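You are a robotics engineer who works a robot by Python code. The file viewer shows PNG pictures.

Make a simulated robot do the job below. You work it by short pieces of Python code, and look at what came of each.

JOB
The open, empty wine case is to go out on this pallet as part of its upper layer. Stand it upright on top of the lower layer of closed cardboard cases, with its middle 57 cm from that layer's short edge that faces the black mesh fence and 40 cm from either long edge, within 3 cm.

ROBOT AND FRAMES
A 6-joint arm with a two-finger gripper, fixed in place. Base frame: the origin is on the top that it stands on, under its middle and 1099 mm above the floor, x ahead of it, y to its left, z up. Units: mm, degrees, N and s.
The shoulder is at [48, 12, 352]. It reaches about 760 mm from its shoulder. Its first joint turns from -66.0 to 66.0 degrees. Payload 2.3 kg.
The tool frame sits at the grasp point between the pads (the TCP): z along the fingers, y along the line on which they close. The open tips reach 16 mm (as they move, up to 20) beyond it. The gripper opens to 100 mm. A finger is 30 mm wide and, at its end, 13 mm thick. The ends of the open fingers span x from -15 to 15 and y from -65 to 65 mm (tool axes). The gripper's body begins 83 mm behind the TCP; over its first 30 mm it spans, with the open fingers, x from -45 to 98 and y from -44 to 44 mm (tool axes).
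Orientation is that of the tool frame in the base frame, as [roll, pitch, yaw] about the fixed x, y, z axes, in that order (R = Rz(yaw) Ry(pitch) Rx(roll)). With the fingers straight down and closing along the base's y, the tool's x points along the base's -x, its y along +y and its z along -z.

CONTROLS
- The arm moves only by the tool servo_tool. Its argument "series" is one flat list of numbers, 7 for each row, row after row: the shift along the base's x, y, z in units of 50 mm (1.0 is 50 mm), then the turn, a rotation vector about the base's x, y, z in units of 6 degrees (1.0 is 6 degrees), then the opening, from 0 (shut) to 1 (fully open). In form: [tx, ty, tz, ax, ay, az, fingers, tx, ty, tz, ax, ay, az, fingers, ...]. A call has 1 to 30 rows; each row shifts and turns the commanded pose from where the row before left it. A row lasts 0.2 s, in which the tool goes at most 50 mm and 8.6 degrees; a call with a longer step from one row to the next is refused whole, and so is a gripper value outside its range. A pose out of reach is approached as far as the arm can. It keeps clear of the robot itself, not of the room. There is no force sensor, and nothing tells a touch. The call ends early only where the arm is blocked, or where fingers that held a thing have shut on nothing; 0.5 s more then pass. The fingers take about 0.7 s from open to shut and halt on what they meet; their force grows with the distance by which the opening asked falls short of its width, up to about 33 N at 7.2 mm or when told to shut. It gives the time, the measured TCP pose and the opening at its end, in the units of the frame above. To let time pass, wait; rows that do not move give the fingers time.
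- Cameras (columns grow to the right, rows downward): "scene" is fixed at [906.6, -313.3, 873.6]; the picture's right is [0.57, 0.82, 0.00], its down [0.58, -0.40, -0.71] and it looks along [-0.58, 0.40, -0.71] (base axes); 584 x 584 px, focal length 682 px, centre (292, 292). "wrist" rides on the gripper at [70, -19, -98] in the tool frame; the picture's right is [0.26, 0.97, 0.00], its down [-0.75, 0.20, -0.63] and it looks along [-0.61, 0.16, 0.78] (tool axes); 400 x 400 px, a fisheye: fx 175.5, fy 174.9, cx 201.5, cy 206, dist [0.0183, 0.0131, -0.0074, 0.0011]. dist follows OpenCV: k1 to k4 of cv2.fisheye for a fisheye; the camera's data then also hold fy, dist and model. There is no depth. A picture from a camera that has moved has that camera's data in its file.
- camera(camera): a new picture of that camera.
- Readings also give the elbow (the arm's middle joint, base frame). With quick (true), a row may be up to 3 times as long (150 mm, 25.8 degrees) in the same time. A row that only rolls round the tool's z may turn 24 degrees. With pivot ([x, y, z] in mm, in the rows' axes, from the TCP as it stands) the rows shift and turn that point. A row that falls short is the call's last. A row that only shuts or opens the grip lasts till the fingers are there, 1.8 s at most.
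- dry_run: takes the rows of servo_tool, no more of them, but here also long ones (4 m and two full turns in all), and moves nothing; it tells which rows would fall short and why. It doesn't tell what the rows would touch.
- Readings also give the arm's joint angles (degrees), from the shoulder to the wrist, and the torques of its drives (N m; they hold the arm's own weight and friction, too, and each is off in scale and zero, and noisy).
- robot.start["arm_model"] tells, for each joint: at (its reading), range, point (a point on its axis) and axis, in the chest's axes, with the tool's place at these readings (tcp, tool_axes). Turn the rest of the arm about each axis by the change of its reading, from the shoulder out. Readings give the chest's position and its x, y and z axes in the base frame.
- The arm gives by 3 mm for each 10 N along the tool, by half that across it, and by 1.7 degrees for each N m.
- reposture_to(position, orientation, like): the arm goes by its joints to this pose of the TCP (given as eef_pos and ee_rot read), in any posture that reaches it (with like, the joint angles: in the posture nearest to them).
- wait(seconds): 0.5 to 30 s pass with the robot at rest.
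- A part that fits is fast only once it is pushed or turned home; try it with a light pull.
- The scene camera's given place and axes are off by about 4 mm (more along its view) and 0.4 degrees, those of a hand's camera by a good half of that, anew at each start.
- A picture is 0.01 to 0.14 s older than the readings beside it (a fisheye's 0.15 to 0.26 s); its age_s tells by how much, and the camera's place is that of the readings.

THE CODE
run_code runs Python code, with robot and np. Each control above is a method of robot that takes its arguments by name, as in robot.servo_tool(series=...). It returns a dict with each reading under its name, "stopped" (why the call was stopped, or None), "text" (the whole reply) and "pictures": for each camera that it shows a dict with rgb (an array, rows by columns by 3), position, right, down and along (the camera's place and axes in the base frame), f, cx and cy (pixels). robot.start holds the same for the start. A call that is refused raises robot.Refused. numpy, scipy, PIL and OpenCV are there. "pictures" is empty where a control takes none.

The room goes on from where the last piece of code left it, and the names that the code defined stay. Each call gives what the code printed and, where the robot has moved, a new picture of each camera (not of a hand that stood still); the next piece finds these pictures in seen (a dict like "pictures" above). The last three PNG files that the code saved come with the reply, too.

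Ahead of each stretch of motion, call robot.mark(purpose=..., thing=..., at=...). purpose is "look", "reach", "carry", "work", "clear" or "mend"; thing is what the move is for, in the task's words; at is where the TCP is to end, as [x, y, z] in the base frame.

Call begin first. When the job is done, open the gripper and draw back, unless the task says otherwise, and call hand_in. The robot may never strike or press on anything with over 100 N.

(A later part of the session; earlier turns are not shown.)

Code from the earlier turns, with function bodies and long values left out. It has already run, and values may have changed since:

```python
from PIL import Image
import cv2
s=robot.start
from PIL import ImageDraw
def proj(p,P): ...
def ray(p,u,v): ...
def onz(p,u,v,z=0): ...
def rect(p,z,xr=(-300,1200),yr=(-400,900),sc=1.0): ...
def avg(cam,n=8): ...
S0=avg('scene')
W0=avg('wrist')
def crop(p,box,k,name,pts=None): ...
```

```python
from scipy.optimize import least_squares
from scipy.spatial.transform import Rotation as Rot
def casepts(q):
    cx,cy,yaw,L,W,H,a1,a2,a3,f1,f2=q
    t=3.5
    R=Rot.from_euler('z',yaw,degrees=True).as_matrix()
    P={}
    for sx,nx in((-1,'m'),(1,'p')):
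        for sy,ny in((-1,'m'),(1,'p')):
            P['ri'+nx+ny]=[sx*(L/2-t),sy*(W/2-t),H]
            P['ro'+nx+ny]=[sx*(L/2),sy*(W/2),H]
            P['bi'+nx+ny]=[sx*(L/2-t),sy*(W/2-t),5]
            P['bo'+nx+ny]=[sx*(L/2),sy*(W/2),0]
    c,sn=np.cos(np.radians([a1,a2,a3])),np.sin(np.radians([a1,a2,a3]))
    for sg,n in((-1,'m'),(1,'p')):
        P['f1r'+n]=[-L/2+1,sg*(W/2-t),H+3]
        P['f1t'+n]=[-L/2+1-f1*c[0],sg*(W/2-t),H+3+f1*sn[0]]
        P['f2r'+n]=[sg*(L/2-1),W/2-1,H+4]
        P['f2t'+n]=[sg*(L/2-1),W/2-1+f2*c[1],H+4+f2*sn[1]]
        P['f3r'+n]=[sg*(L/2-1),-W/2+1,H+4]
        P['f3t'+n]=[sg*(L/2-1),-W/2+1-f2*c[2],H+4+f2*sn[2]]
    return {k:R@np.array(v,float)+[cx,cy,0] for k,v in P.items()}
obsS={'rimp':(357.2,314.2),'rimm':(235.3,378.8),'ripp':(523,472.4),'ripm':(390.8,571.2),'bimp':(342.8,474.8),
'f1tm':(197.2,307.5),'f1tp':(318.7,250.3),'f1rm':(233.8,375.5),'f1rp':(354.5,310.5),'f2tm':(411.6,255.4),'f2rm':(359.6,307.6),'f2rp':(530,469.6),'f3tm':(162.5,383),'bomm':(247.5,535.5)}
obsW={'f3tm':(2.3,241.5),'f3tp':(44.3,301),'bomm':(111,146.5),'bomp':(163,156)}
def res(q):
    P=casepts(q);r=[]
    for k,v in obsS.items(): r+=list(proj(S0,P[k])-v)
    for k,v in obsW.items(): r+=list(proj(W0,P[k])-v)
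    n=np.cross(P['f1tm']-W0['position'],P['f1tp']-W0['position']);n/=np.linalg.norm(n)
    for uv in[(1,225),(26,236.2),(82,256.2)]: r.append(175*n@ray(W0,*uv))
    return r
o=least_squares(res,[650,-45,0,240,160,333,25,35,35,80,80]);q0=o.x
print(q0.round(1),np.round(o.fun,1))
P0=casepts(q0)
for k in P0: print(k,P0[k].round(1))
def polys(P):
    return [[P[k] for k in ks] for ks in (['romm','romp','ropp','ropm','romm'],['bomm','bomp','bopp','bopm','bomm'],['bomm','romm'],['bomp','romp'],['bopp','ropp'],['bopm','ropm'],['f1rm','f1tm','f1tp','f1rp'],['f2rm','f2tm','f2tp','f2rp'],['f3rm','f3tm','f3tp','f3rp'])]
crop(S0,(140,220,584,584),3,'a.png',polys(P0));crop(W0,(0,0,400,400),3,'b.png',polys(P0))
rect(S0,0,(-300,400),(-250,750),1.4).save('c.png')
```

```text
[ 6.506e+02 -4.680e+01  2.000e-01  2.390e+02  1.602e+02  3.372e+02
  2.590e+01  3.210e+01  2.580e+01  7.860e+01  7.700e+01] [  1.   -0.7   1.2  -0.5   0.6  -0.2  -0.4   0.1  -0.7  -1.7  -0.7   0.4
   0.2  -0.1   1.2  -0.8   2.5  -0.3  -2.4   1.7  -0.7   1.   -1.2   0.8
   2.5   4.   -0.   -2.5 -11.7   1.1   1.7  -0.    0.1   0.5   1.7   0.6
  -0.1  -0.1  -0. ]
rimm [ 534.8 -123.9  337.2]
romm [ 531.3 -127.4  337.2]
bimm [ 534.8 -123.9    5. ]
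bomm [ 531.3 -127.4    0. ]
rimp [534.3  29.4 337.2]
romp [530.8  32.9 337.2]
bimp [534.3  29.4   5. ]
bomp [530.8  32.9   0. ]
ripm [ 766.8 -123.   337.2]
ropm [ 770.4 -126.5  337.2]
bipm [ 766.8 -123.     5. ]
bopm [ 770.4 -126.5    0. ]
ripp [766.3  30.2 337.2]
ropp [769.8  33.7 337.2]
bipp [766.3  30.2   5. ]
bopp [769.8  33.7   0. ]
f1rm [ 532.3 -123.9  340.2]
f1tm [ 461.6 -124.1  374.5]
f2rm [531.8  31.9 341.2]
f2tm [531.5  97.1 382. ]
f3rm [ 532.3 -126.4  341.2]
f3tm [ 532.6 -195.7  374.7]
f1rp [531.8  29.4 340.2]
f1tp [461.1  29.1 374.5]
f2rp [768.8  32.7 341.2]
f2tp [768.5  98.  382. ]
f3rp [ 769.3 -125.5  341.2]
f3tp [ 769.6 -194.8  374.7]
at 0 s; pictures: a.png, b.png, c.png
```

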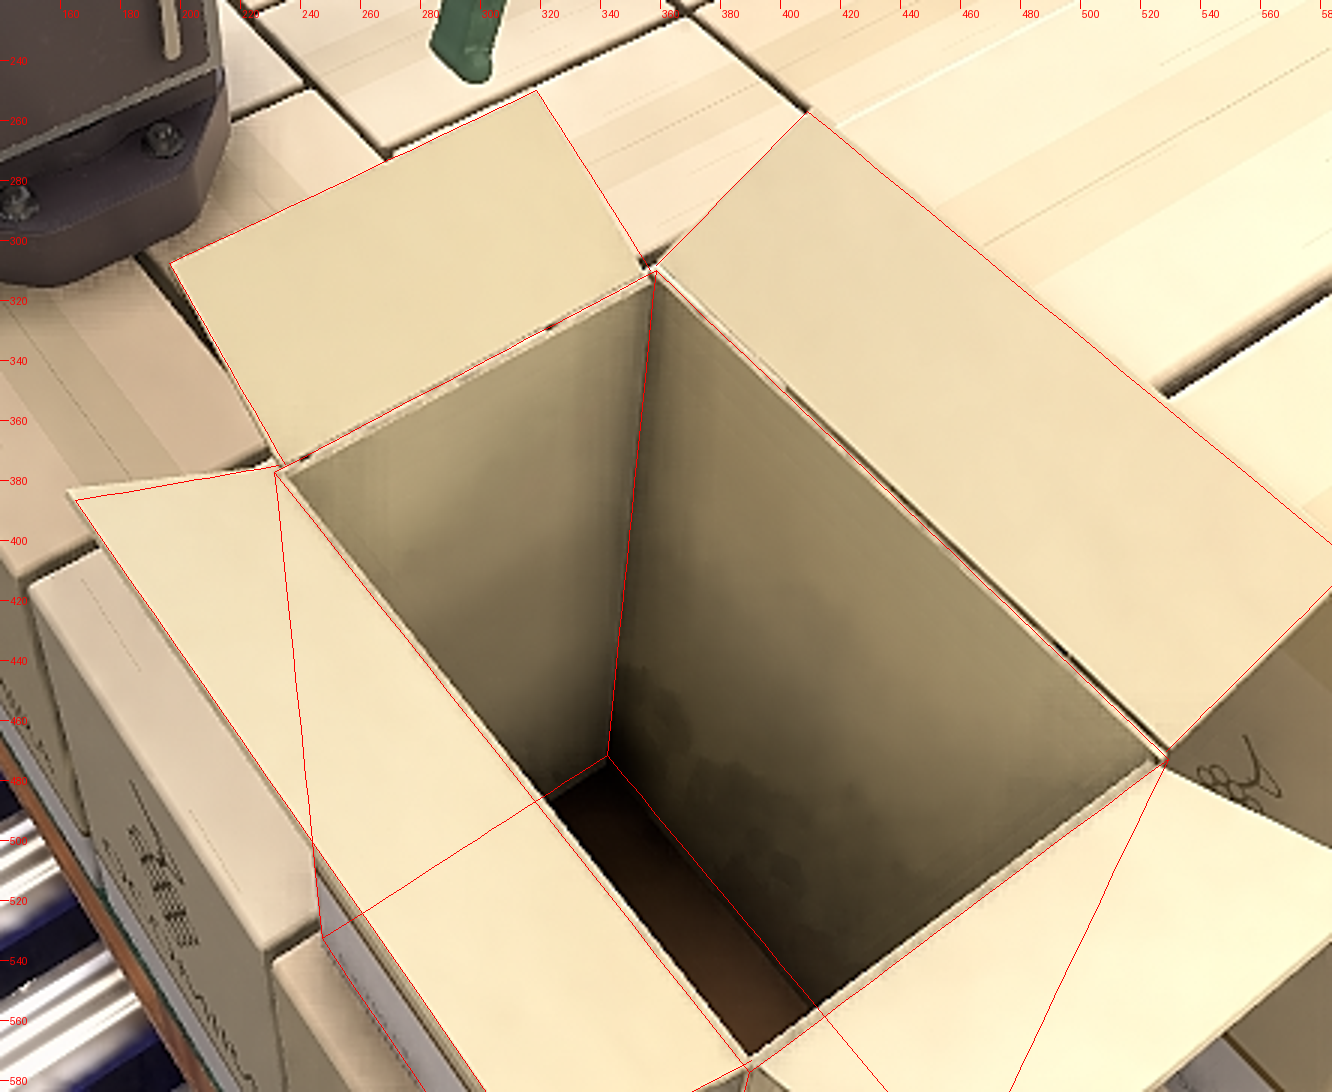

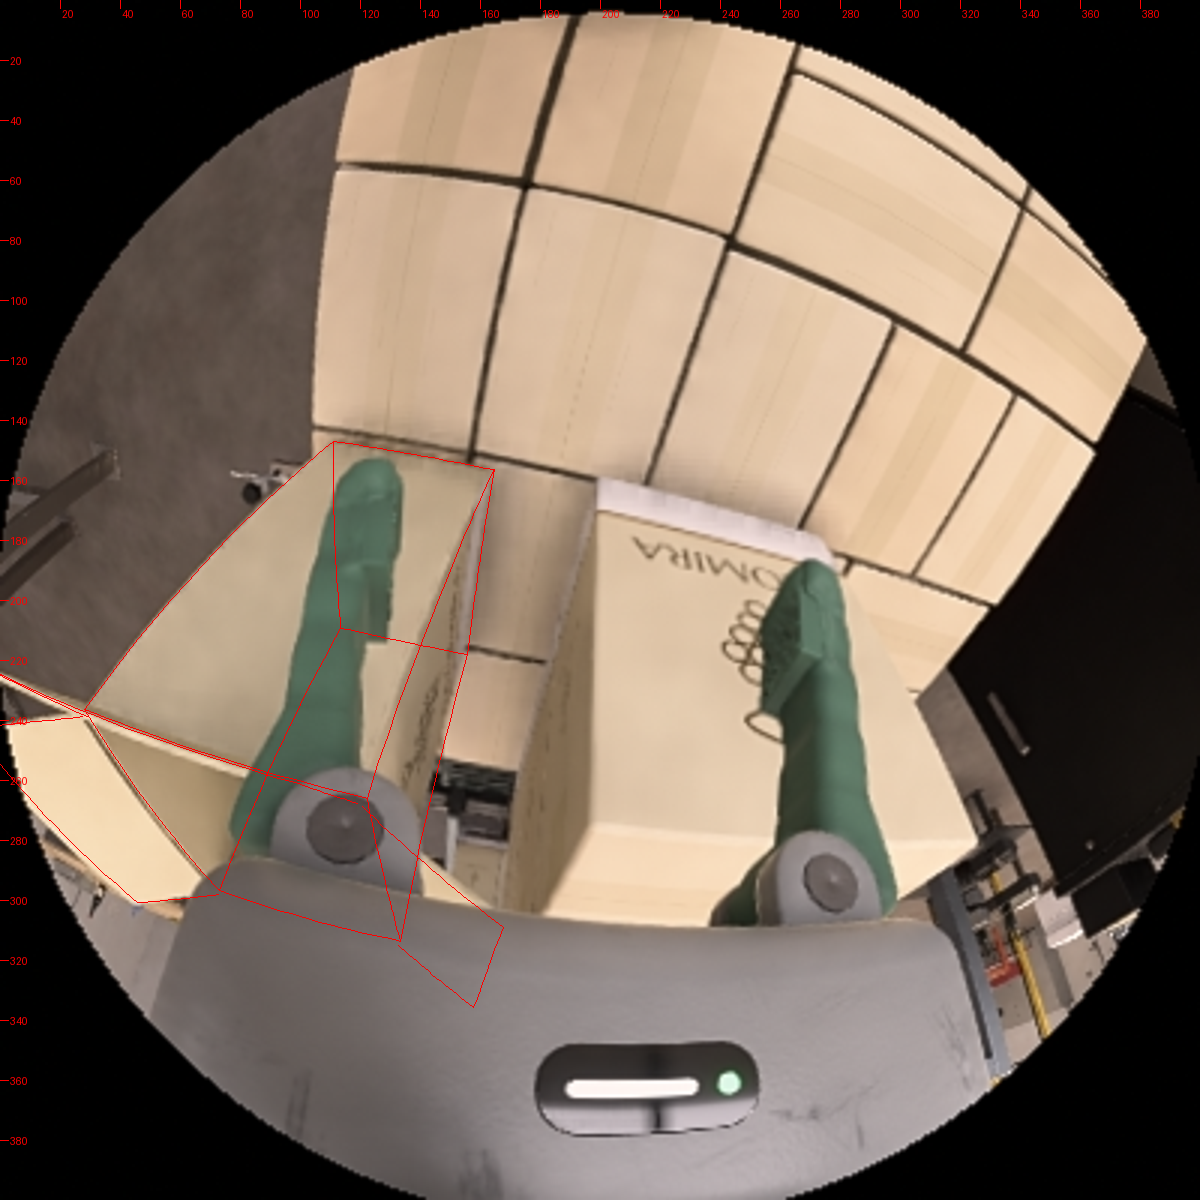

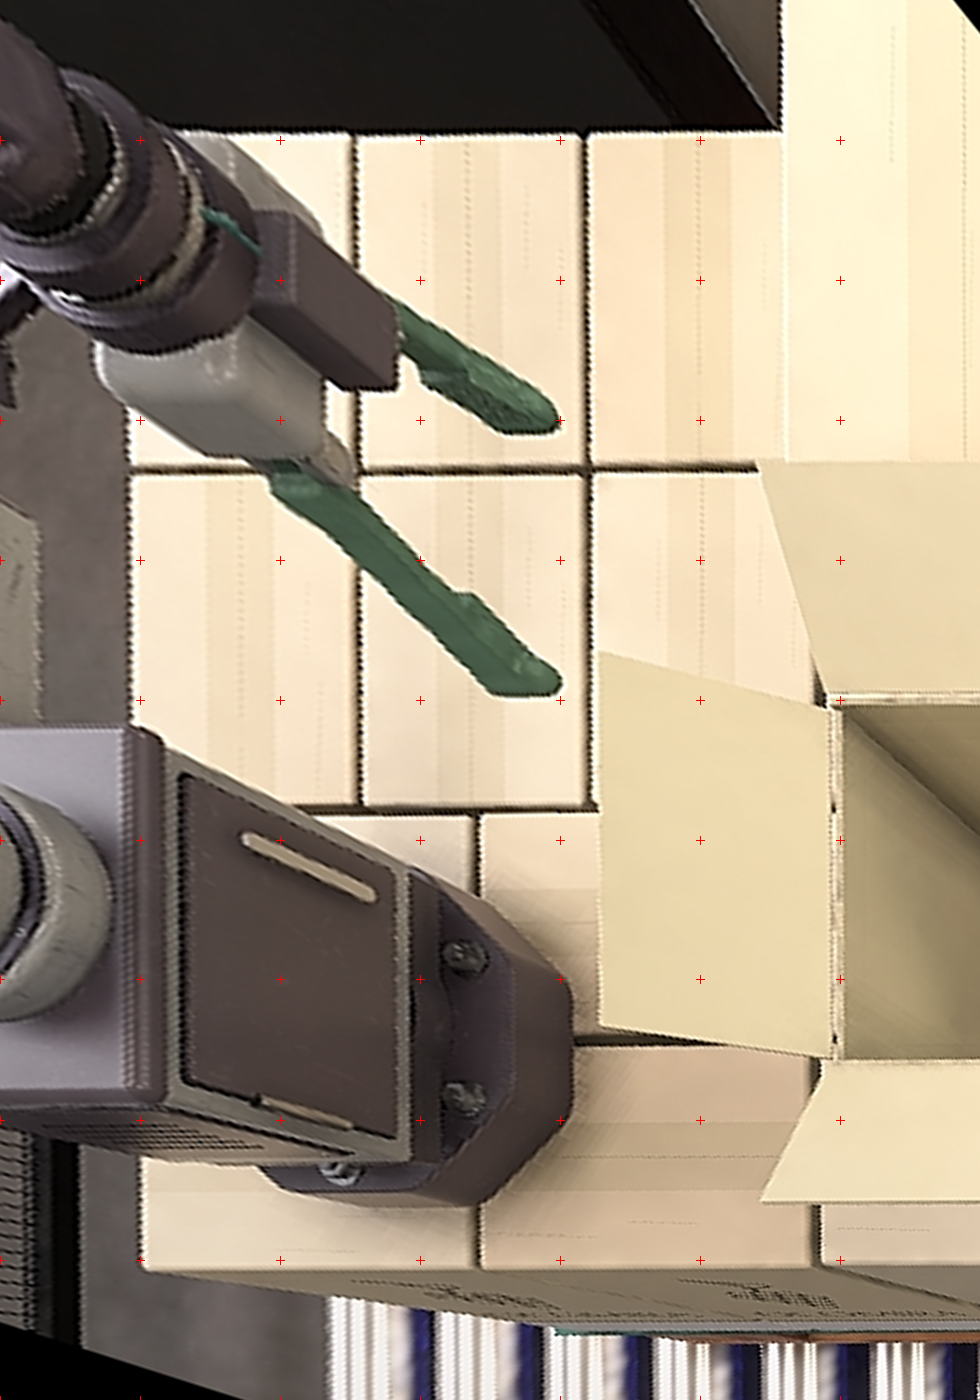

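```python
AM=s['arm_model'];chest=np.array([0,-1.0,352.0])
def fk(q,links=False):
    R=np.eye(3);t=np.zeros(3);pts=[]
    for i in range(7):
        a=np.array(AM['axis'][i]);p=np.array(AM['point'][i])
        pts.append(R@p+t+chest)
        if np.linalg.norm(a)<.5: continue
        Ri=Rot.from_rotvec(a/np.linalg.norm(a)*np.radians(q[i]-AM['at'][i])).as_matrix()
        t=R@(p-Ri@p)+t;R=R@Ri
    P=R@np.array(AM['tcp'])+t+chest; Rt=R@np.array(AM['tool_axes']).T
    return (P,Rt,pts) if links else (P,Rt)
idx=[0,1,3,4,5,6]
def ik(P,R,q):
    q=np.array(q,float)
    def f(x):
        qq=q.copy();qq[idx]=x;p,r=fk(qq)
        return np.r_[p-P,300*Rot.from_matrix(r@R.T).as_rotvec(),1e-3*(x-q[idx])]
    o=least_squares(f,q[idx]);qq=q.copy();qq[idx]=o.x
    return qq,np.linalg.norm(o.fun[:6])
al=np.radians(25.5)
zt=np.array([np.cos(al),0,-np.sin(al)]);nt=np.array([np.sin(al),0,np.cos(al)])
def Rg(sg): y=sg*nt; return np.stack([np.cross(y,zt),y,zt],1)
Rz=lambda d:Rot.from_euler('z',d,degrees=True).as_matrix()
C0=np.array([650.6,-46.8,0])
G=np.array([532,-47.2,340.2])-33*zt-1.7*nt
print(G)
for sg in(1,-1):
    q=[8,-5,0,130,0,-30,90*sg]
    print('sg',sg)
    for name,P,R in[('pre',G-85*zt,Rg(sg)),('g',G,Rg(sg))]+[(str(c),np.array(c[:3])+Rz(c[3])@(G-C0),Rz(c[3])@Rg(sg)) for c in[(600,-47,50,5),(500,-47,60,20),(430,-20,70,35),(390,35,70,42),(360,110,60,60),(363,200,40,80),(363,252,0,90)]]:
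        q,e=ik(P,R,q);print(name,P.round(),q.round(),round(e,2))
# closed case next to the goal
for uv in[(553,192.5),(419,262),(529,352)]: print([onz(S0,*uv,z).round() for z in(330,340,345)])
for uv in[(196.5,275),(325,281),(199,160)]: print([onz(W0,*uv,z).round() for z in(0,330,340,345)])
```

```text
[501.48281675 -47.2        352.87247121]
sg 1
pre [425. -47. 389.] [ 11.  -3.   0. 143. -24. -26. 107.] 0.0
g [501. -47. 353.] [  8.  16.   0. 130. -15. -31.  99.] 0.0
(600, -47, 50, 5) [451. -60. 403.] [ 16.   1.   0. 134. -48. -26. 126.] 0.0
(500, -47, 60, 20) [360. -98. 413.] [ 42.  -6.   0. 138. -92. -53. 144.] 0.0
(430, -20, 70, 35) [ 308. -106.  423.] [  55.   -3.    0.  133. -110.  -74.  143.] 0.0
(390, 35, 70, 42) [279. -65. 423.] [  55.   -8.    0.  138. -114.  -79.  141.] 0.0
(360, 110, 60, 60) [286. -19. 413.] [  44.   -2.    0.  134. -118.  -83.  136.] 0.0
(363, 200, 40, 80) [337.  53. 393.] [  24.   13.    0.  122. -118.  -82.  134.] 0.0
(363, 252, 0, 90) [363. 103. 353.] [  14.   24.    0.  115. -117.  -79.  130.] 0.0
sg -1
pre [425. -47. 389.] [ 11.  -3.   0. 143. -24. -26. -73.] 0.0
g [501. -47. 353.] [  8.  16.   0. 130. -15. -31. -81.] 0.0
(600, -47, 50, 5) [451. -60. 403.] [ 16.   1.   0. 134. -48. -26. -54.] 0.0
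(500, -47, 60, 20) [360. -98. 413.] [ 42.  -6.   0. 138. -92. -53. -36.] 0.0
(430, -20, 70, 35) [ 308. -106.  423.] [  55.   -3.    0.  133. -110.  -74.  -37.] 0.0
(390, 35, 70, 42) [279. -65. 423.] [  55.   -8.    0.  138. -114.  -79.  -39.] 0.0
(360, 110, 60, 60) [286. -19. 413.] [  44.   -2.    0.  134. -118.  -83.  -44.] 0.0
(363, 200, 40, 80) [337.  53. 393.] [  24.   13.    0.  122. -118.  -82.  -45.] 0.0
(363, 252, 0, 90) [363. 103. 353.] [  14.   24.    0.  115. -117.  -79.  -50.] 0.0
[array([504., 381., 330.]), array([511., 368., 340.]), array([515., 361., 345.])]
[array([505., 144., 330.]), array([512., 136., 340.]), array([516., 132., 345.])]
[array([672., 145., 330.]), array([676., 137., 340.]), array([679., 133., 345.])]
[array([1126.,  269.,    0.]), array([532., 130., 330.]), array([514., 126., 340.]), array([505., 124., 345.])]
[array([1138., 1258.,    0.]), array([535., 385., 330.]), array([517., 359., 340.]), array([507., 345., 345.])]
[array([518., 127.,   0.]), array([375.,  94., 330.]), array([371.,  93., 340.]), array([369.,  92., 345.])]
at 0 s; pictures: none, as the robot has not moved
```

```python
def pose_of(r): return np.array(r['eef_pos'],float),Rot.from_euler('xyz',r['ee_rot'],degrees=True).as_matrix()
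def rows_from(poses,P,R):
    out=[]
    for p,r,g in poses:
        out+=list((p-P)/50)+list(np.degrees(Rot.from_matrix(r@R.T).as_rotvec())/6)+[float(g)]
        P,R=p,r
    return [float(v) for v in out]
def steps(rows):
    a=np.array(rows).reshape(-1,7);return (np.linalg.norm(a[:,:3],axis=1)*50).round(),(np.linalg.norm(a[:,3:6],axis=1)*6).round(1)
def handpts(w):
    pts=[]
    for sg in(-1,1):
        for x in(-15,15):
            for f in np.linspace(0,1,8):
                for th in(0,15):
                    pts.append([x,sg*((w/2+th)*(1-f)+(22+th*1.4)*f),20-103*f])
    for x in(-75,-45,0,45,98):
        for y in(-44,0,44):
            for z in(-83,-115,-150): pts.append([x,y,z])
    return np.array(pts,float)
def quad(a,b,c,d,n=25):
    u=np.linspace(0,1,n)[:,None,None];v=np.linspace(0,1,n)[None,:,None]
    return ((a*(1-u)+b*u)*(1-v)+(d*(1-u)+c*u)*v).reshape(-1,3)
from scipy.spatial import cKDTree
obst=np.concatenate([quad(*[P0[k] for k in ks]) for ks in(['f1rm','f1tm','f1tp','f1rp'],['f2rm','f2tm','f2tp','f2rp'],['bomm','bomp','romp','romm'])]+[quad(*np.array([[513,128,0],[513,370,0],[513,370,342],[513,128,342.]]))])
T=cKDTree(obst)
RG=Rg(-1);PRE=G-85*zt
qa=np.array(s['joint angles']);qb,_=ik(PRE,RG,[8,-5,0,130,0,-30,-90])
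N=18;poses=[]
def ease(u,a=0.2):
    u=np.clip(u,0,1);v=1/(1-a)
    return np.where(u<a,v*u*u/(2*a),np.where(u>1-a,1-v*(1-u)**2/(2*a),v*(u-a/2)))
for i in range(1,N+1):
    u=float(ease(i/N));q=qa+(qb-qa)*u
    q[1]+=-9*np.sin(np.pi*u);q[3]+=3*np.sin(np.pi*u)
    q[4]=qb[4]*u**2; q[6]-=qb[4]*(u**2-u)
    p,r=fk(q);g=max(0.45,1-0.55*i/10)
    poses.append((p,r,g))
    print(i,p.round(),q.round(),round(g,2),T.query(handpts(g*100)@r.T+p)[0].min().round())
rows=rows_from(poses,*pose_of(s));print(steps(rows))
print(robot.dry_run(series=rows)['text'])
```

```text
1 [396.  97. 346.] [-14.  19.   0.  93.  -0.  67.  13.] 0.94 52.0
2 [399.  92. 349.] [-13.  17.   0.  95.  -0.  65.  10.] 0.89 47.0
3 [403.  83. 353.] [-12.  15.   0.  98.  -0.  60.   5.] 0.83 39.0
4 [409.  71. 358.] [-10.  11.   0. 102.  -1.  54.  -2.] 0.78 29.0
5 [415.  58. 365.] [ -8.   8.   0. 106.  -1.  47.  -9.] 0.72 17.0
6 [420.  43. 371.] [ -7.   5.   0. 110.  -2.  41. -16.] 0.67 10.0
7 [423.  29. 377.] [ -5.   3.   0. 114.  -3.  34. -23.] 0.61 3.0
8 [427.  15. 382.] [ -3.   1.   0. 117.  -4.  28. -29.] 0.56 8.0
9 [429.   2. 386.] [ -1.  -1.   0. 121.  -6.  21. -36.] 0.51 11.0
10 [431. -11. 390.] [  0.  -2.   0. 124.  -8.  15. -41.] 0.45 14.0
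11 [432. -22. 392.] [  2.  -3.   0. 127. -10.   8. -47.] 0.45 15.0
12 [432. -31. 393.] [  4.  -4.   0. 131. -12.   2. -53.] 0.45 18.0
13 [432. -39. 393.] [  6.  -4.   0. 134. -14.  -5. -58.] 0.45 21.0
14 [431. -44. 392.] [  7.  -4.   0. 137. -17. -11. -63.] 0.45 24.0
15 [429. -47. 391.] [  9.  -4.   0. 139. -20. -18. -68.] 0.45 26.0
16 [427. -48. 390.] [ 10.  -3.   0. 141. -22. -22. -71.] 0.45 27.0
17 [425. -47. 390.] [ 11.  -3.   0. 142. -23. -25. -73.] 0.45 28.0
18 [425. -47. 389.] [ 11.  -3.   0. 143. -24. -26. -73.] 0.45 28.0
(array([ 2.,  6., 10., 15., 16., 16., 16., 15., 14., 13., 11., 10.,  8.,
        5.,  4.,  2.,  2.,  1.]), array([1. , 3.5, 5.8, 7.8, 8.2, 8.1, 8. , 8. , 7.9, 7.8, 7.7, 7.6, 7.5,
       7.4, 6.8, 4.9, 2.9, 1. ]))
every row is in reach
at 0 s; pictures: scene, wrist
```

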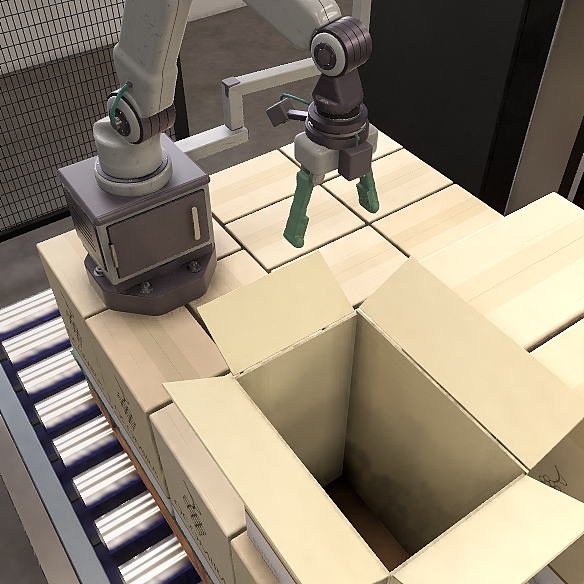

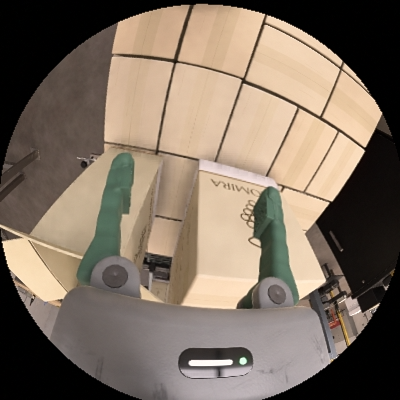

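```python
Pa,Ra=pose_of(s);poses=[];q=qa.copy()
for i in range(1,N+1):
    u=float(ease(i/N));p=Pa+(PRE-Pa)*np.array([u**1.7,u,u])
    ql=qa+(qb-qa)*u;pit=ql[1]+ql[3]+ql[5]
    ql[4]=qb[4]*u**2; ql[6]-=qb[4]*(u**2-u)
    def mk(x):
        z=ql.copy();z[0],z[1],z[3]=x;z[5]=pit-x[1]-x[2];return z
    q=mk(least_squares(lambda x:fk(mk(x))[0]-p,q[[0,1,3]]).x)
    p,r=fk(q);g=max(0.45,1-0.55*i/8)
    poses.append((p,r,g))
    print(i,p.round(),q.round(),round(g,2),T.query(handpts(g*100)@r.T+p)[0].min().round())
rows=rows_from(poses,Pa,Ra);print(steps(rows))
print(robot.dry_run(series=rows))
```

```text
1 [395.  97. 346.] [-14.  19.   0.  93.  -0.  68.  13.] 0.93 53.0
2 [395.  93. 347.] [-13.  17.   0.  95.  -0.  65.  10.] 0.86 51.0
3 [395.  86. 349.] [-12.  14.   0.  99.  -0.  61.   5.] 0.79 48.0
4 [396.  76. 352.] [-11.  11.   0. 103.  -1.  56.  -2.] 0.72 42.0
5 [397.  66. 355.] [-10.   8.   0. 107.  -1.  50.  -9.] 0.66 37.0
6 [398.  56. 358.] [ -9.   5.   0. 111.  -2.  44. -16.] 0.59 32.0
7 [400.  46. 362.] [ -8.   3.   0. 115.  -3.  38. -23.] 0.52 28.0
8 [402.  36. 365.] [ -6.   0.   0. 119.  -4.  32. -29.] 0.45 22.0
9 [404.  26. 368.] [ -5.  -2.   0. 123.  -6.  26. -36.] 0.45 16.0
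10 [406.  15. 371.] [ -4.  -3.   0. 127.  -8.  19. -41.] 0.45 13.0
11 [409.   5. 374.] [ -2.  -5.   0. 130. -10.  13. -47.] 0.45 15.0
12 [411.  -5. 377.] [ -0.  -5.   0. 133. -12.   6. -53.] 0.45 19.0
13 [414. -15. 380.] [  2.  -6.   0. 136. -14.  -2. -58.] 0.45 20.0
14 [417. -25. 383.] [  5.  -6.   0. 139. -17.  -9. -63.] 0.45 22.0
15 [420. -35. 386.] [  7.  -5.   0. 141. -20. -16. -68.] 0.45 23.0
16 [423. -42. 388.] [  9.  -4.   0. 142. -22. -22. -71.] 0.45 26.0
17 [424. -46. 389.] [ 11.  -3.   0. 143. -23. -25. -73.] 0.45 27.0
18 [425. -47. 389.] [ 11.  -3.   0. 143. -24. -26. -73.] 0.45 28.0
(array([ 1.,  4.,  7., 10., 11., 11., 11., 11., 11., 11., 11., 11., 11.,
       11., 10.,  8.,  5.,  2.]), array([0.9, 3.3, 5.4, 7.4, 7.8, 7.9, 7.9, 7.9, 8. , 8. , 7.9, 7.8, 7.7,
       7.5, 6.9, 4.9, 2.8, 0.9]))
{'stopped': None, 'text': 'every row is in reach', 'every row is in reach': '', 'pictures': {}}
at 0 s; pictures: scene, wrist
```

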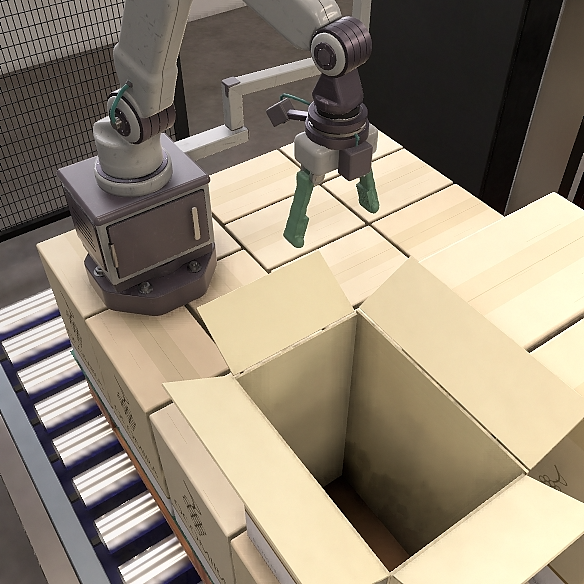

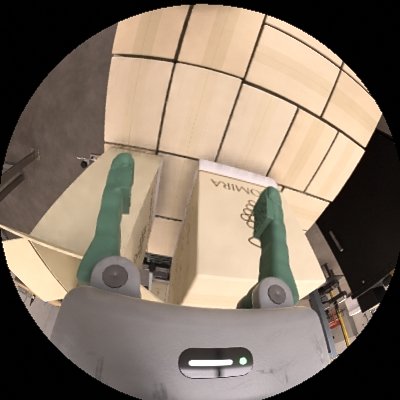

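```python
poses=[];q=qa.copy();cl=[]
for i in range(1,N+1):
    u=float(ease(i/N));p=Pa+(PRE-Pa)*np.array([u**3.2,u,u**1.3])
    ql=qa+(qb-qa)*u;pit=ql[1]+ql[3]+ql[5]
    ql[4]=qb[4]*u**2; ql[6]-=qb[4]*(u**2-u)
    q=mk(least_squares(lambda x:fk(mk(x))[0]-p,q[[0,1,3]]).x)
    p,r=fk(q);g=max(0.45,1-0.55*i/8)
    poses.append((p,r,g));cl.append(T.query(handpts(g*100)@r.T+p)[0].min())
rows=rows_from(poses,Pa,Ra);print(np.round(cl),steps(rows)[1].max())
d=robot.dry_run(series=rows)['text'];print(d)
if 'every row' in d and min(cl)>15:
    robot.mark(purpose='reach',thing='open, empty wine case',at=G.round().tolist())
    r=robot.servo_tool(series=rows);print(r['text']);cmd=poses[-1][:2]
```

```text
[53. 51. 48. 44. 40. 36. 32. 28. 22. 19. 18. 21. 24. 24. 24. 26. 27. 28.] 8.0
every row is in reach
time: 4.1
eef_pos: [424.5, -45.6, 389.2]
ee_rot: [-115.7, 0.2, -90.1]
width: 45.0
joint angles: [11.2, -3.0, 0.0, 142.7, -24.2, -25.5, -72.6]
joint torques: [-0.25, -3.44, -0.91, -4.26, 0.11, -1.0, 0.07]
elbow: [55.2, -11.4, 649.7]
joints allow a turn about the tool's z of: [240.0, -100.0]
chest position: [-0.9, -1.1, 352.0]
chest axes: [[1.0, 0.0, 0.0], [0.0, 1.0, 0.0], [0.0, 0.0, 1.0]]
at 4 s; pictures: scene, wrist
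```

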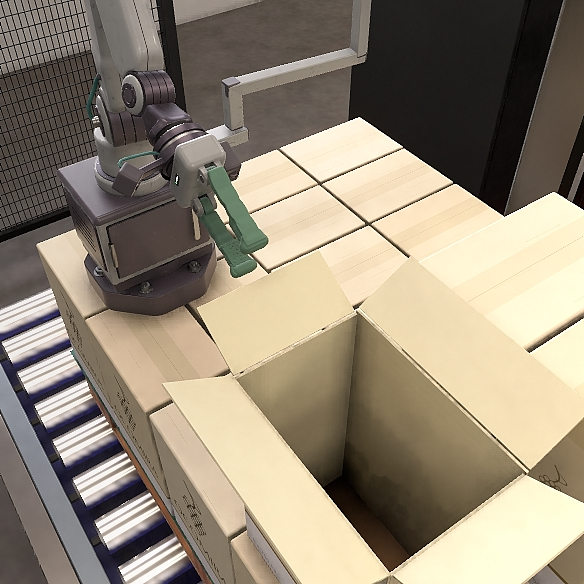

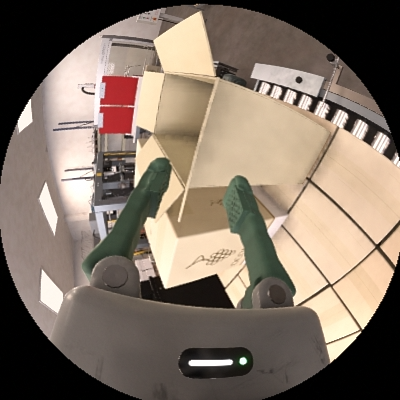

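```python
S1=avg('scene',4);W1=avg('wrist',4)
crop(W1,(110,0,360,290),5,'a.png',polys(P0));crop(W1,(110,0,360,290),5,'b.png')
rect(S1,0,(-300,400),(-250,750),1.4).save('c.png')
```

```text
at 4 s; pictures: a.png, b.png, c.png
```

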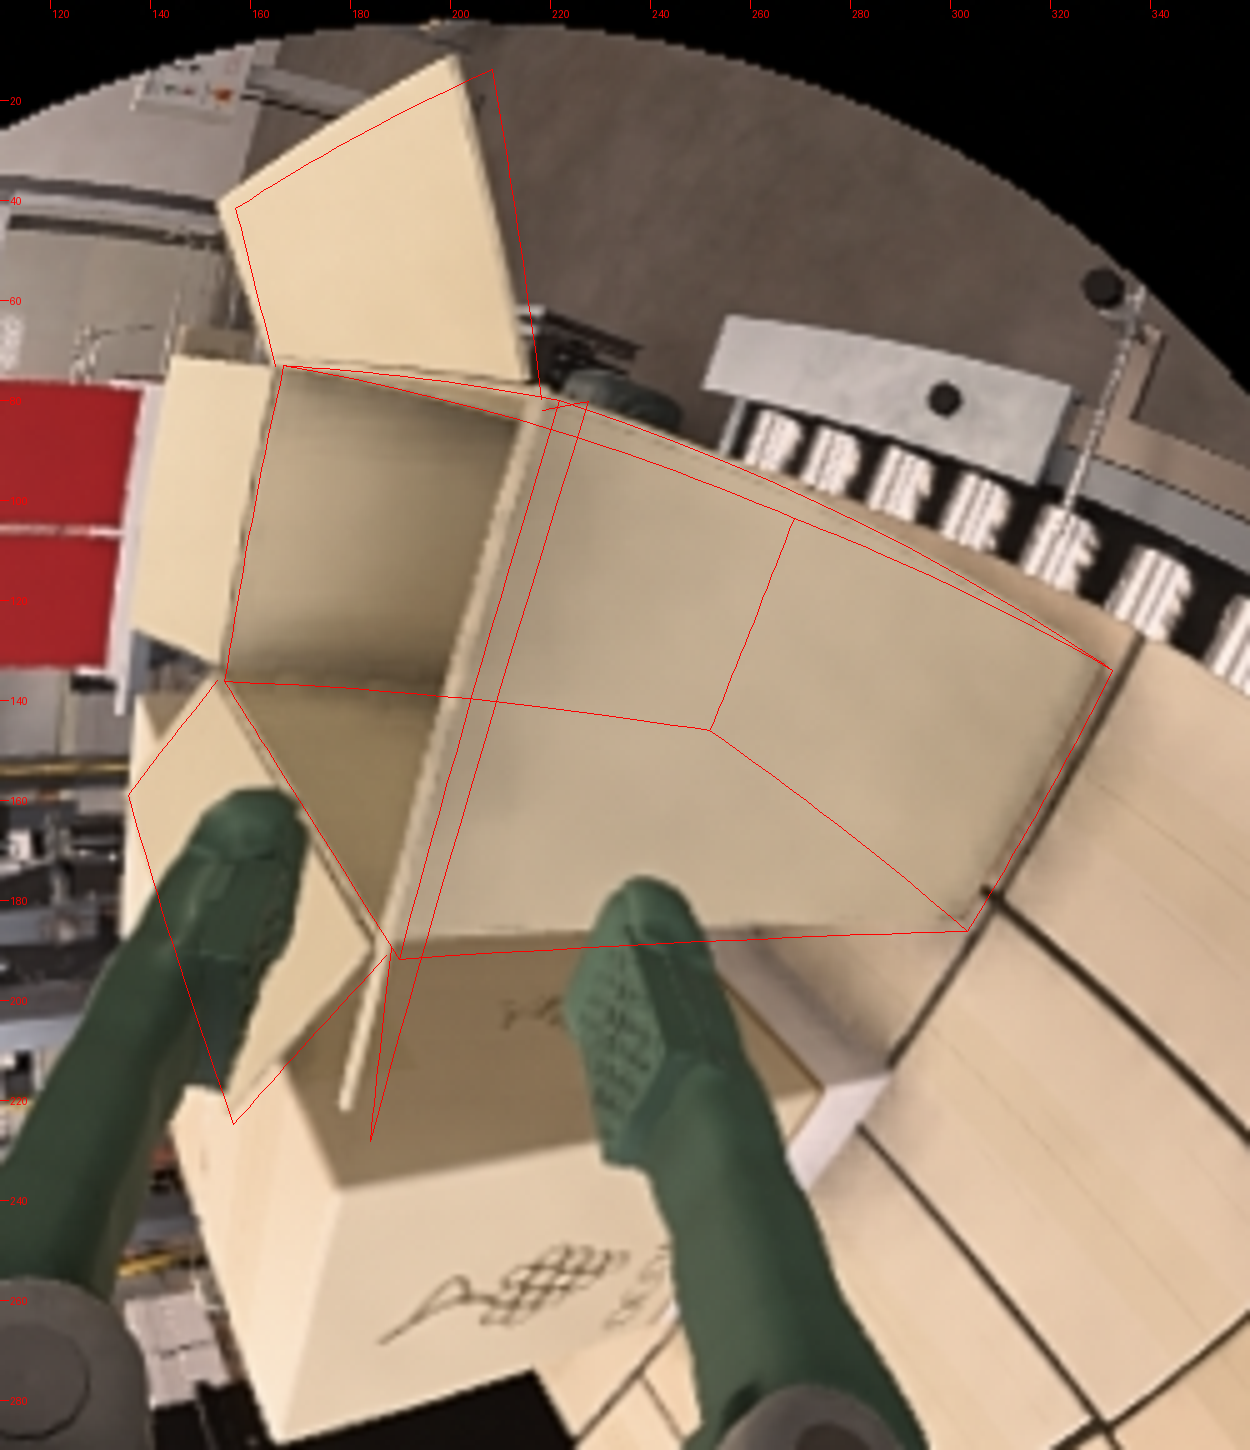

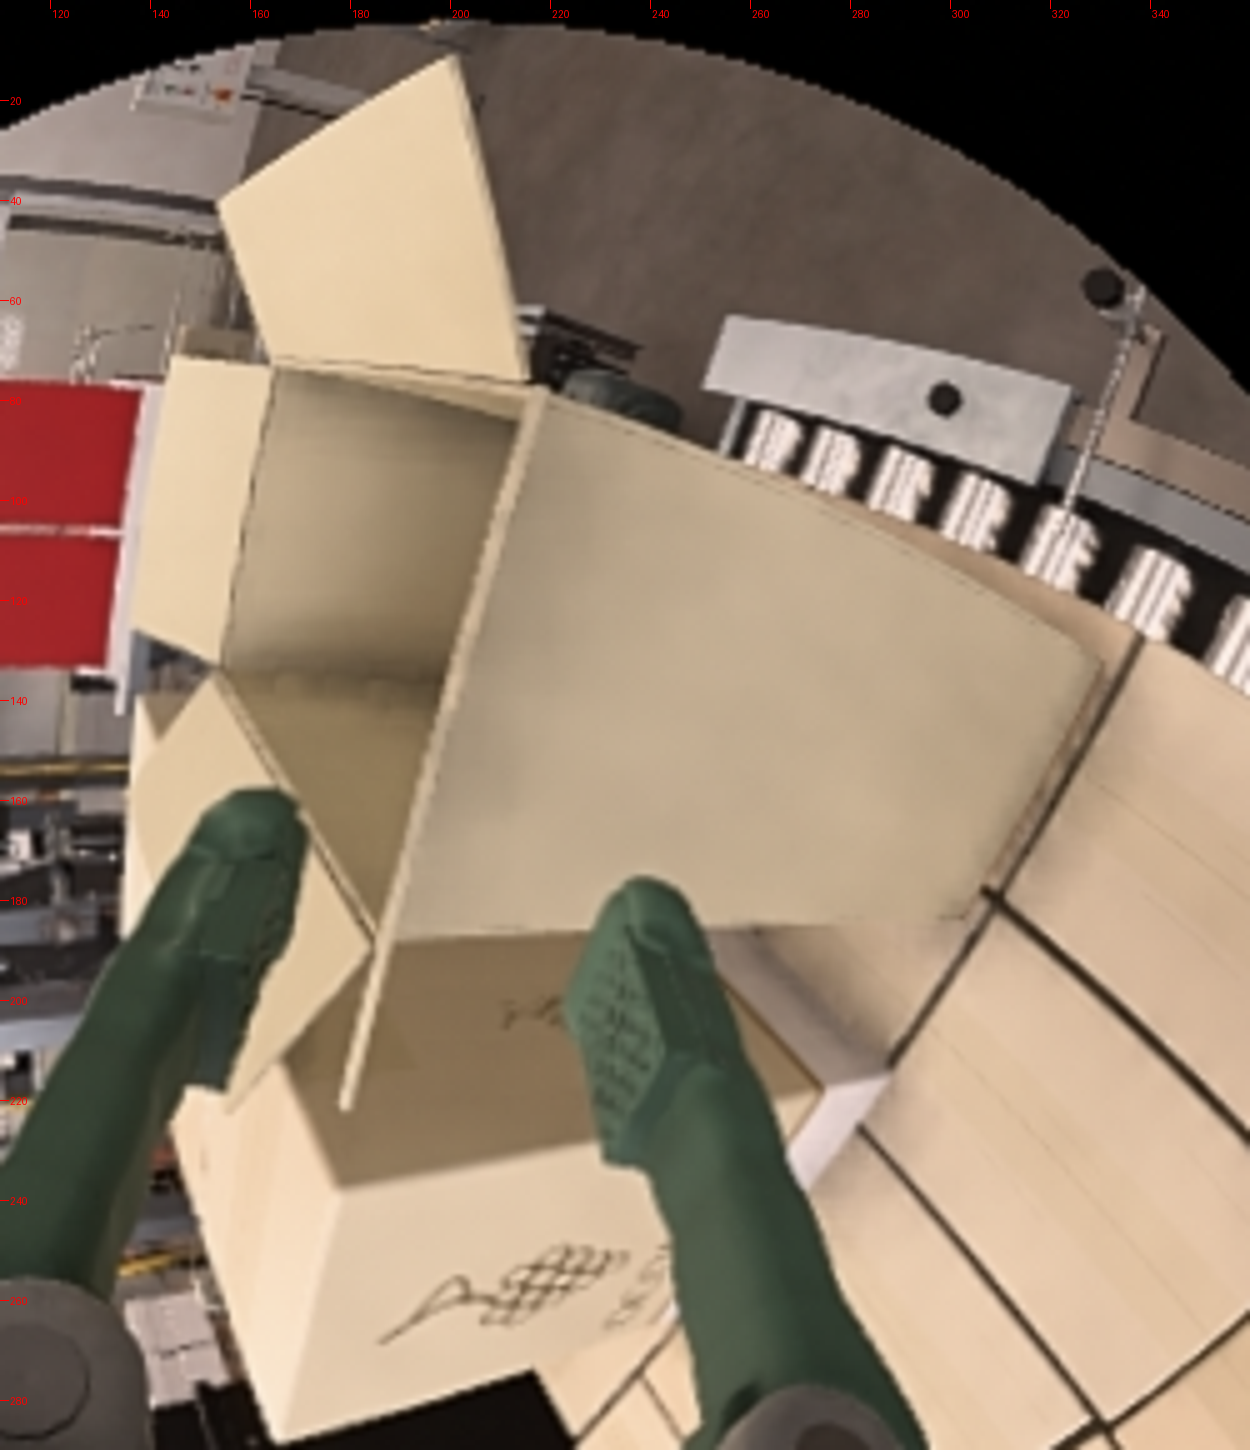

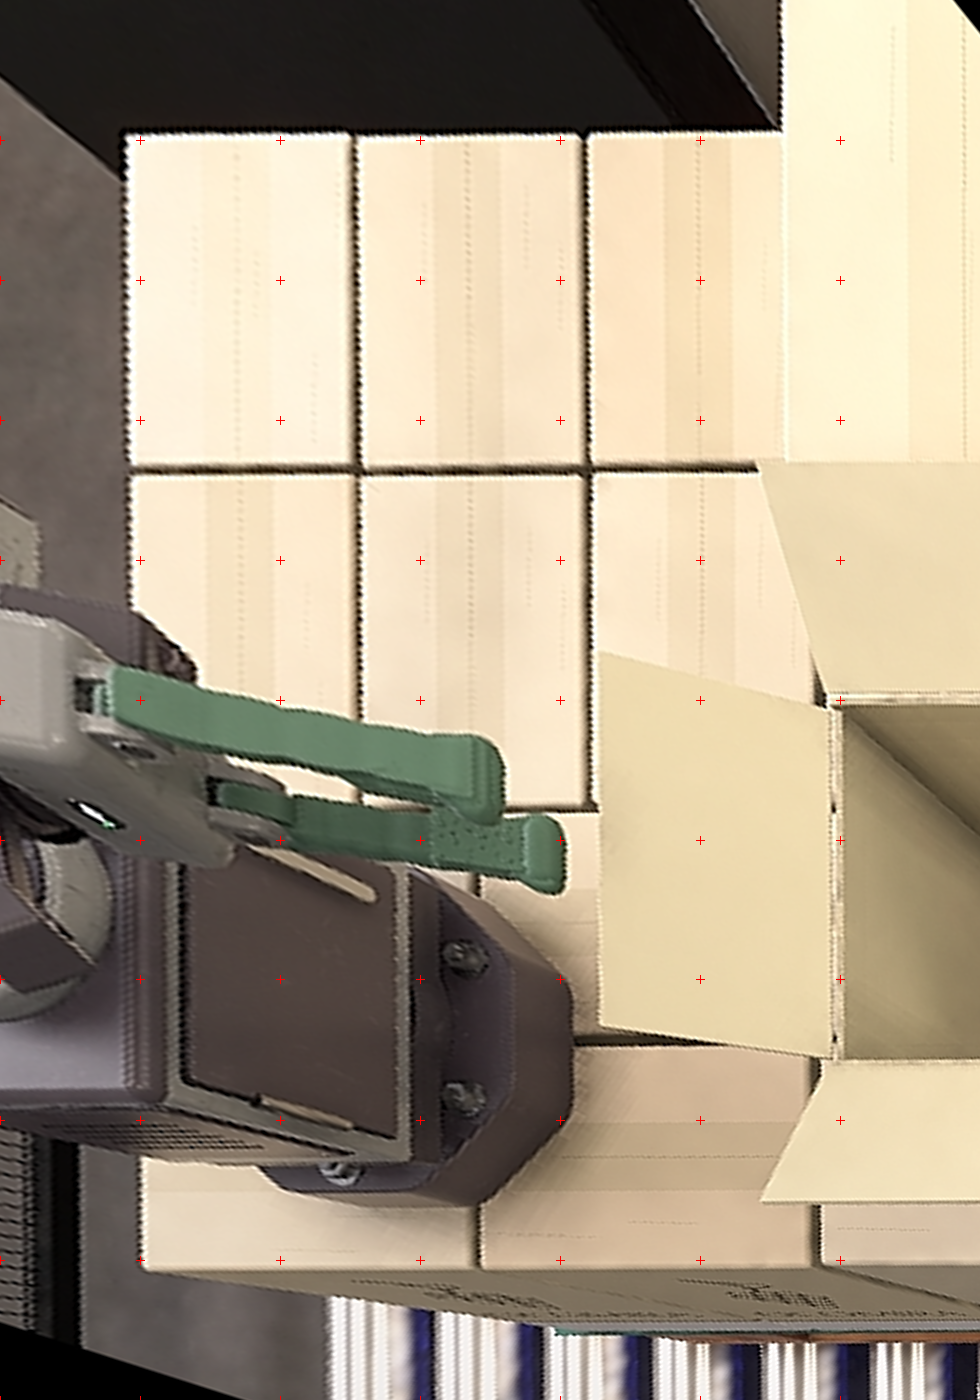

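```python
obsW1={'f3tm':(200.4,11),'f3tp':(153.4,40.6),'f3rm':(214.4,75.6),'f3rp':(164.4,71.4),'f1tp':(177.8,221.6),'f1tm':(216,77.6),'f2rm':(183.4,189),'f2tm':(155.6,222.4),'f2rp':(153,135),'bomm':(330.8,132),'bomp':(303.2,183.6)}
obsW.pop('f3tm',None)
def adj(p,e):
    B=np.stack([p['right'],p['down'],p['along']],1);B2=B@Rot.from_rotvec(np.radians(e[3:])).as_matrix()
    o=dict(p);o['position']=p['position']+B@e[:3];o['right'],o['down'],o['along']=B2.T;return o
def res2(x):
    P=casepts(x[:12]);S=adj(S0,x[12:18]);Wa=adj(W0,x[18:24]+x[24:30]);Wb=adj(W1,x[18:24]);r=[]
    for cam,ob in((S,obsS),(Wa,obsW),(Wb,obsW1)):
        for k,v in ob.items(): r+=list(proj(cam,P[k])-v)
    n=np.cross(P['f1tm']-Wa['position'],P['f1tp']-Wa['position']);n/=np.linalg.norm(n)
    for uv in[(1,227.8),(26,239),(82,258.8)]: r.append(175*n@ray(Wa,*uv))
    return np.r_[r,x[12:30]/np.array([3,3,5,.3,.3,.3,1.5,1.5,2.5,.25,.25,.25,1,1,1,.15,.15,.15])]
o=least_squares(res2,np.r_[q0,np.zeros(18)]);X=o.x;q1=X[:12];eS=X[12:18];eW=X[18:24]
np.set_printoptions(suppress=True,linewidth=160)
print(X.round(1),o.fun.round(1),np.sqrt(np.diag(np.linalg.inv(o.jac.T@o.jac))).round(1))
P1=casepts(q1);print({k:P1[k].round(1) for k in P1 if k[:2]=='f1'})
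crop(adj(W1,eW),(110,0,360,290),4,'a.png',polys(P1))
for uv in[(359.5,117.3),(36.5,244),(500,215),(230,540),(279,149.5),(175,143)]: print(onz(S1,*uv).round(),onz(adj(S1,eS),*uv).round())
```

```text
Traceback (most recent call last):
  File "code10", line 14, in <module>
    o=least_squares(res2,np.r_[q0,np.zeros(18)]);X=o.x;q1=X[:12];eS=X[12:18];eW=X[18:24]
  File "code10", line 8, in res2
    P=casepts(x[:12]);S=adj(S0,x[12:18]);Wa=adj(W0,x[18:24]+x[24:30]);Wb=adj(W1,x[18:24]);r=[]
  File "code4", line 5, in casepts
    cx,cy,yaw,L,W,H,a1,a2,a3,f1,f2=q
    ^^^^^^^^^^^^^^^^^^^^^^^^^^^^^^
ValueError: too many values to unpack (expected 11)
at 4 s; pictures: none, as the robot has not moved
```

```python
def res2(x):
    P=casepts(x[:11]);S=adj(S0,x[11:17]);Wa=adj(W0,x[17:23]+x[23:29]);Wb=adj(W1,x[17:23]);r=[]
    for cam,ob in((S,obsS),(Wa,obsW),(Wb,obsW1)):
        for k,v in ob.items(): r+=list(proj(cam,P[k])-v)
    n=np.cross(P['f1tm']-Wa['position'],P['f1tp']-Wa['position']);n/=np.linalg.norm(n)
    for uv in[(1,227.8),(26,239),(82,258.8)]: r.append(175*n@ray(Wa,*uv))
    return np.r_[r,x[11:29]/np.array([3,3,5,.3,.3,.3,1.5,1.5,2.5,.25,.25,.25,1,1,1,.15,.15,.15])]
o=least_squares(res2,np.r_[q0,np.zeros(18)]);X=o.x;q1=X[:11];eS=X[11:17];eW=X[17:23]
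np.set_printoptions(suppress=True,linewidth=160)
print(X.round(1),o.fun.round(1),np.sqrt(np.diag(np.linalg.inv(o.jac.T@o.jac))).round(1),sep='\n')
P1=casepts(q1);print({k:P1[k].round(1) for k in P1 if k[:2]=='f1'})
crop(adj(W1,eW),(110,0,360,290),4,'a.png',polys(P1))
for uv in[(359.5,117.3),(36.5,244),(500,215),(230,540),(279,149.5),(175,143)]: print(onz(S1,*uv).round(),onz(adj(S1,eS),*uv).round())
```

```text
[651.9 -48.8   0.1 237.8 159.2 339.7  28.4  29.6  29.2  76.6  79.6   0.4   1.5   1.9   0.1   0.    0.2   1.7   1.6  -2.4  -0.2  -0.   -0.1   0.1   0.7  -0.3
  -0.    0.   -0. ]
[ 0.3 -0.9  0.4 -0.4  0.7 -0.6 -0.4  0.4 -0.8  0.3 -0.6  0.6  0.8 -0.4  0.4 -0.7  1.7 -0.6 -0.3  0.5 -1.5  0.7 -1.   0.5  0.   0.8  0.2 -0.3  0.2  0.3 -0.3
 -0.1  0.5 -0.1 -0.7  0.1  0.  -0.4 -0.   2.2 -0.6  0.7  0.1  0.2  0.9 -1.3  1.3 -1.4 -0.4  0.5 -0.6 -0.8  0.4  0.5 -0.7  0.5  0.  -0.1 -0.6  0.1  0.5  0.4
  0.3  0.1  0.8  1.1  1.  -1.  -0.8 -0.1 -0.2  0.1  0.7 -0.3 -0.2  0.1 -0.3]
[1.5 1.5 0.2 1.3 0.9 1.3 0.7 1.1 0.7 0.9 0.8 2.1 2.  3.7 0.1 0.2 0.2 1.  1.1 2.  0.2 0.2 0.2 1.  0.9 0.9 0.1 0.1 0.1]
{'f1rm': array([ 534.2, -125.1,  342.7]), 'f1tm': array([ 466.8, -125.3,  379.1]), 'f1rp': array([533.9,  27.1, 342.7]), 'f1tp': array([466.4,  26.9, 379.1])}
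[-209.  653.    0.] [-207.  655.    0.]
[-199. -155.    0.] [-201. -152.    0.]
[249. 653.   0.] [251. 653.   0.]
[ 526. -152.    0.] [ 525. -151.    0.]
[-204.  415.    0.] [-203.  417.    0.]
[-362.  232.    0.] [-363.  235.    0.]
at 4 s; pictures: a.png
```

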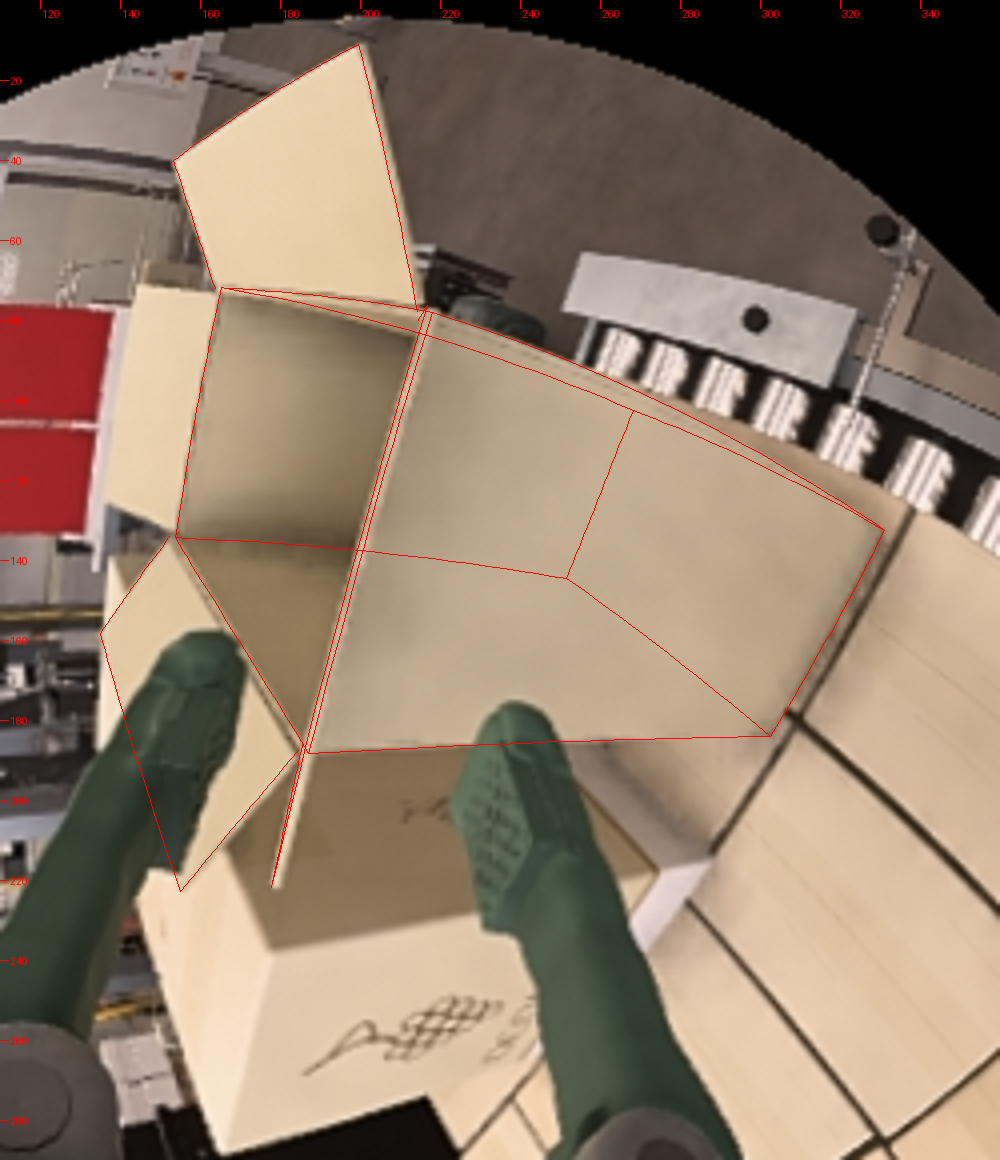

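```python
from scipy.spatial.transform import Slerp
al=np.radians(29);zt=np.array([np.cos(al),0,-np.sin(al)]);nt=np.array([np.sin(al),0,np.cos(al)])
RG=Rg(-1);G=np.array([506.8,-49,355.6]);C0=np.array([q1[0],q1[1],0])
def line(Pa,Ra,Pb,Rb,n,g0,g1,a=0.3):
    sl=Slerp([0,1],Rot.from_matrix([Ra,Rb]));o=[]
    for i in range(1,n+1):
        u=min(1,float(ease(i/n,a)));o.append((Pa+(Pb-Pa)*u,sl(u).as_matrix(),g0+(g1-g0)*i/n))
    return o
Pa,Ra=pose_of(r)
rows=rows_from(line(Pa,Ra,G,RG,6,.45,.25),Pa,Ra)
robot.mark(purpose='reach',thing='open, empty wine case',at=G.round().tolist())
r=robot.servo_tool(series=rows);print(r['text'],r['stopped'])
if r['stopped'] is None and np.linalg.norm(pose_of(r)[0]-G)<4:
    r=robot.servo_tool(series=[0,0,0,0,0,0,0]);print(r['text'],r['stopped'])
rg=r
```

```text
time: 5.6
eef_pos: [506.7, -48.5, 354.5]
ee_rot: [-118.6, 0.1, -90.0]
width: 25.3
joint angles: [8.8, 15.1, 0.0, 126.5, -19.4, -24.0, -76.3]
joint torques: [-0.29, -6.51, -0.98, -3.59, 0.17, -1.18, -0.04]
elbow: [149.7, -22.3, 632.8]
joints allow a turn about the tool's z of: [250.0, -90.0]
chest position: [-0.9, -1.1, 352.0]
chest axes: [[1.0, 0.0, 0.0], [0.0, 1.0, 0.0], [0.0, 0.0, 1.0]] None
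time: 6.4
eef_pos: [506.5, -48.5, 354.3]
ee_rot: [-118.7, 0.1, -90.0]
width: 2.6
joint angles: [8.8, 15.1, 0.0, 126.6, -19.4, -24.0, -76.4]
joint torques: [-0.51, -6.28, -1.08, -4.39, 0.08, -1.27, 0.07]
elbow: [149.7, -22.3, 632.8]
joints allow a turn about the tool's z of: [250.0, -90.0]
chest position: [-0.9, -1.1, 352.0]
chest axes: [[1.0, 0.0, 0.0], [0.0, 1.0, 0.0], [0.0, 0.0, 1.0]] None
at 6 s; pictures: scene, wrist
```

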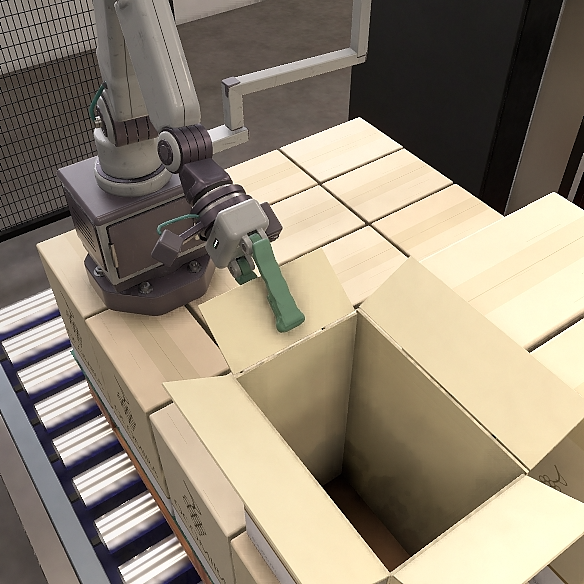

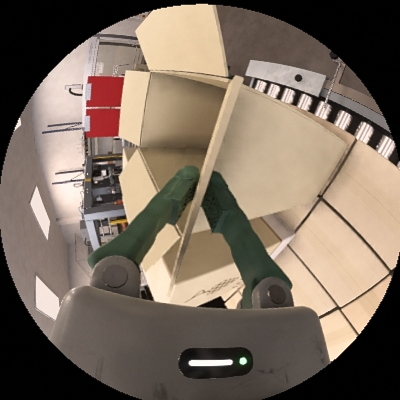

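```python
S2=avg('scene',4);W2=avg('wrist',4)
d=np.clip(128+3*(S2['rgb'].astype(int)-S1['rgb'].astype(int)),0,255).astype(np.uint8)
Image.fromarray(d).resize((1168,1168),Image.BICUBIC).save('a.png')
crop(adj(W2,eW),(60,0,400,340),4,'b.png',polys(P1))
```

```text
at 6 s; pictures: a.png, b.png
```

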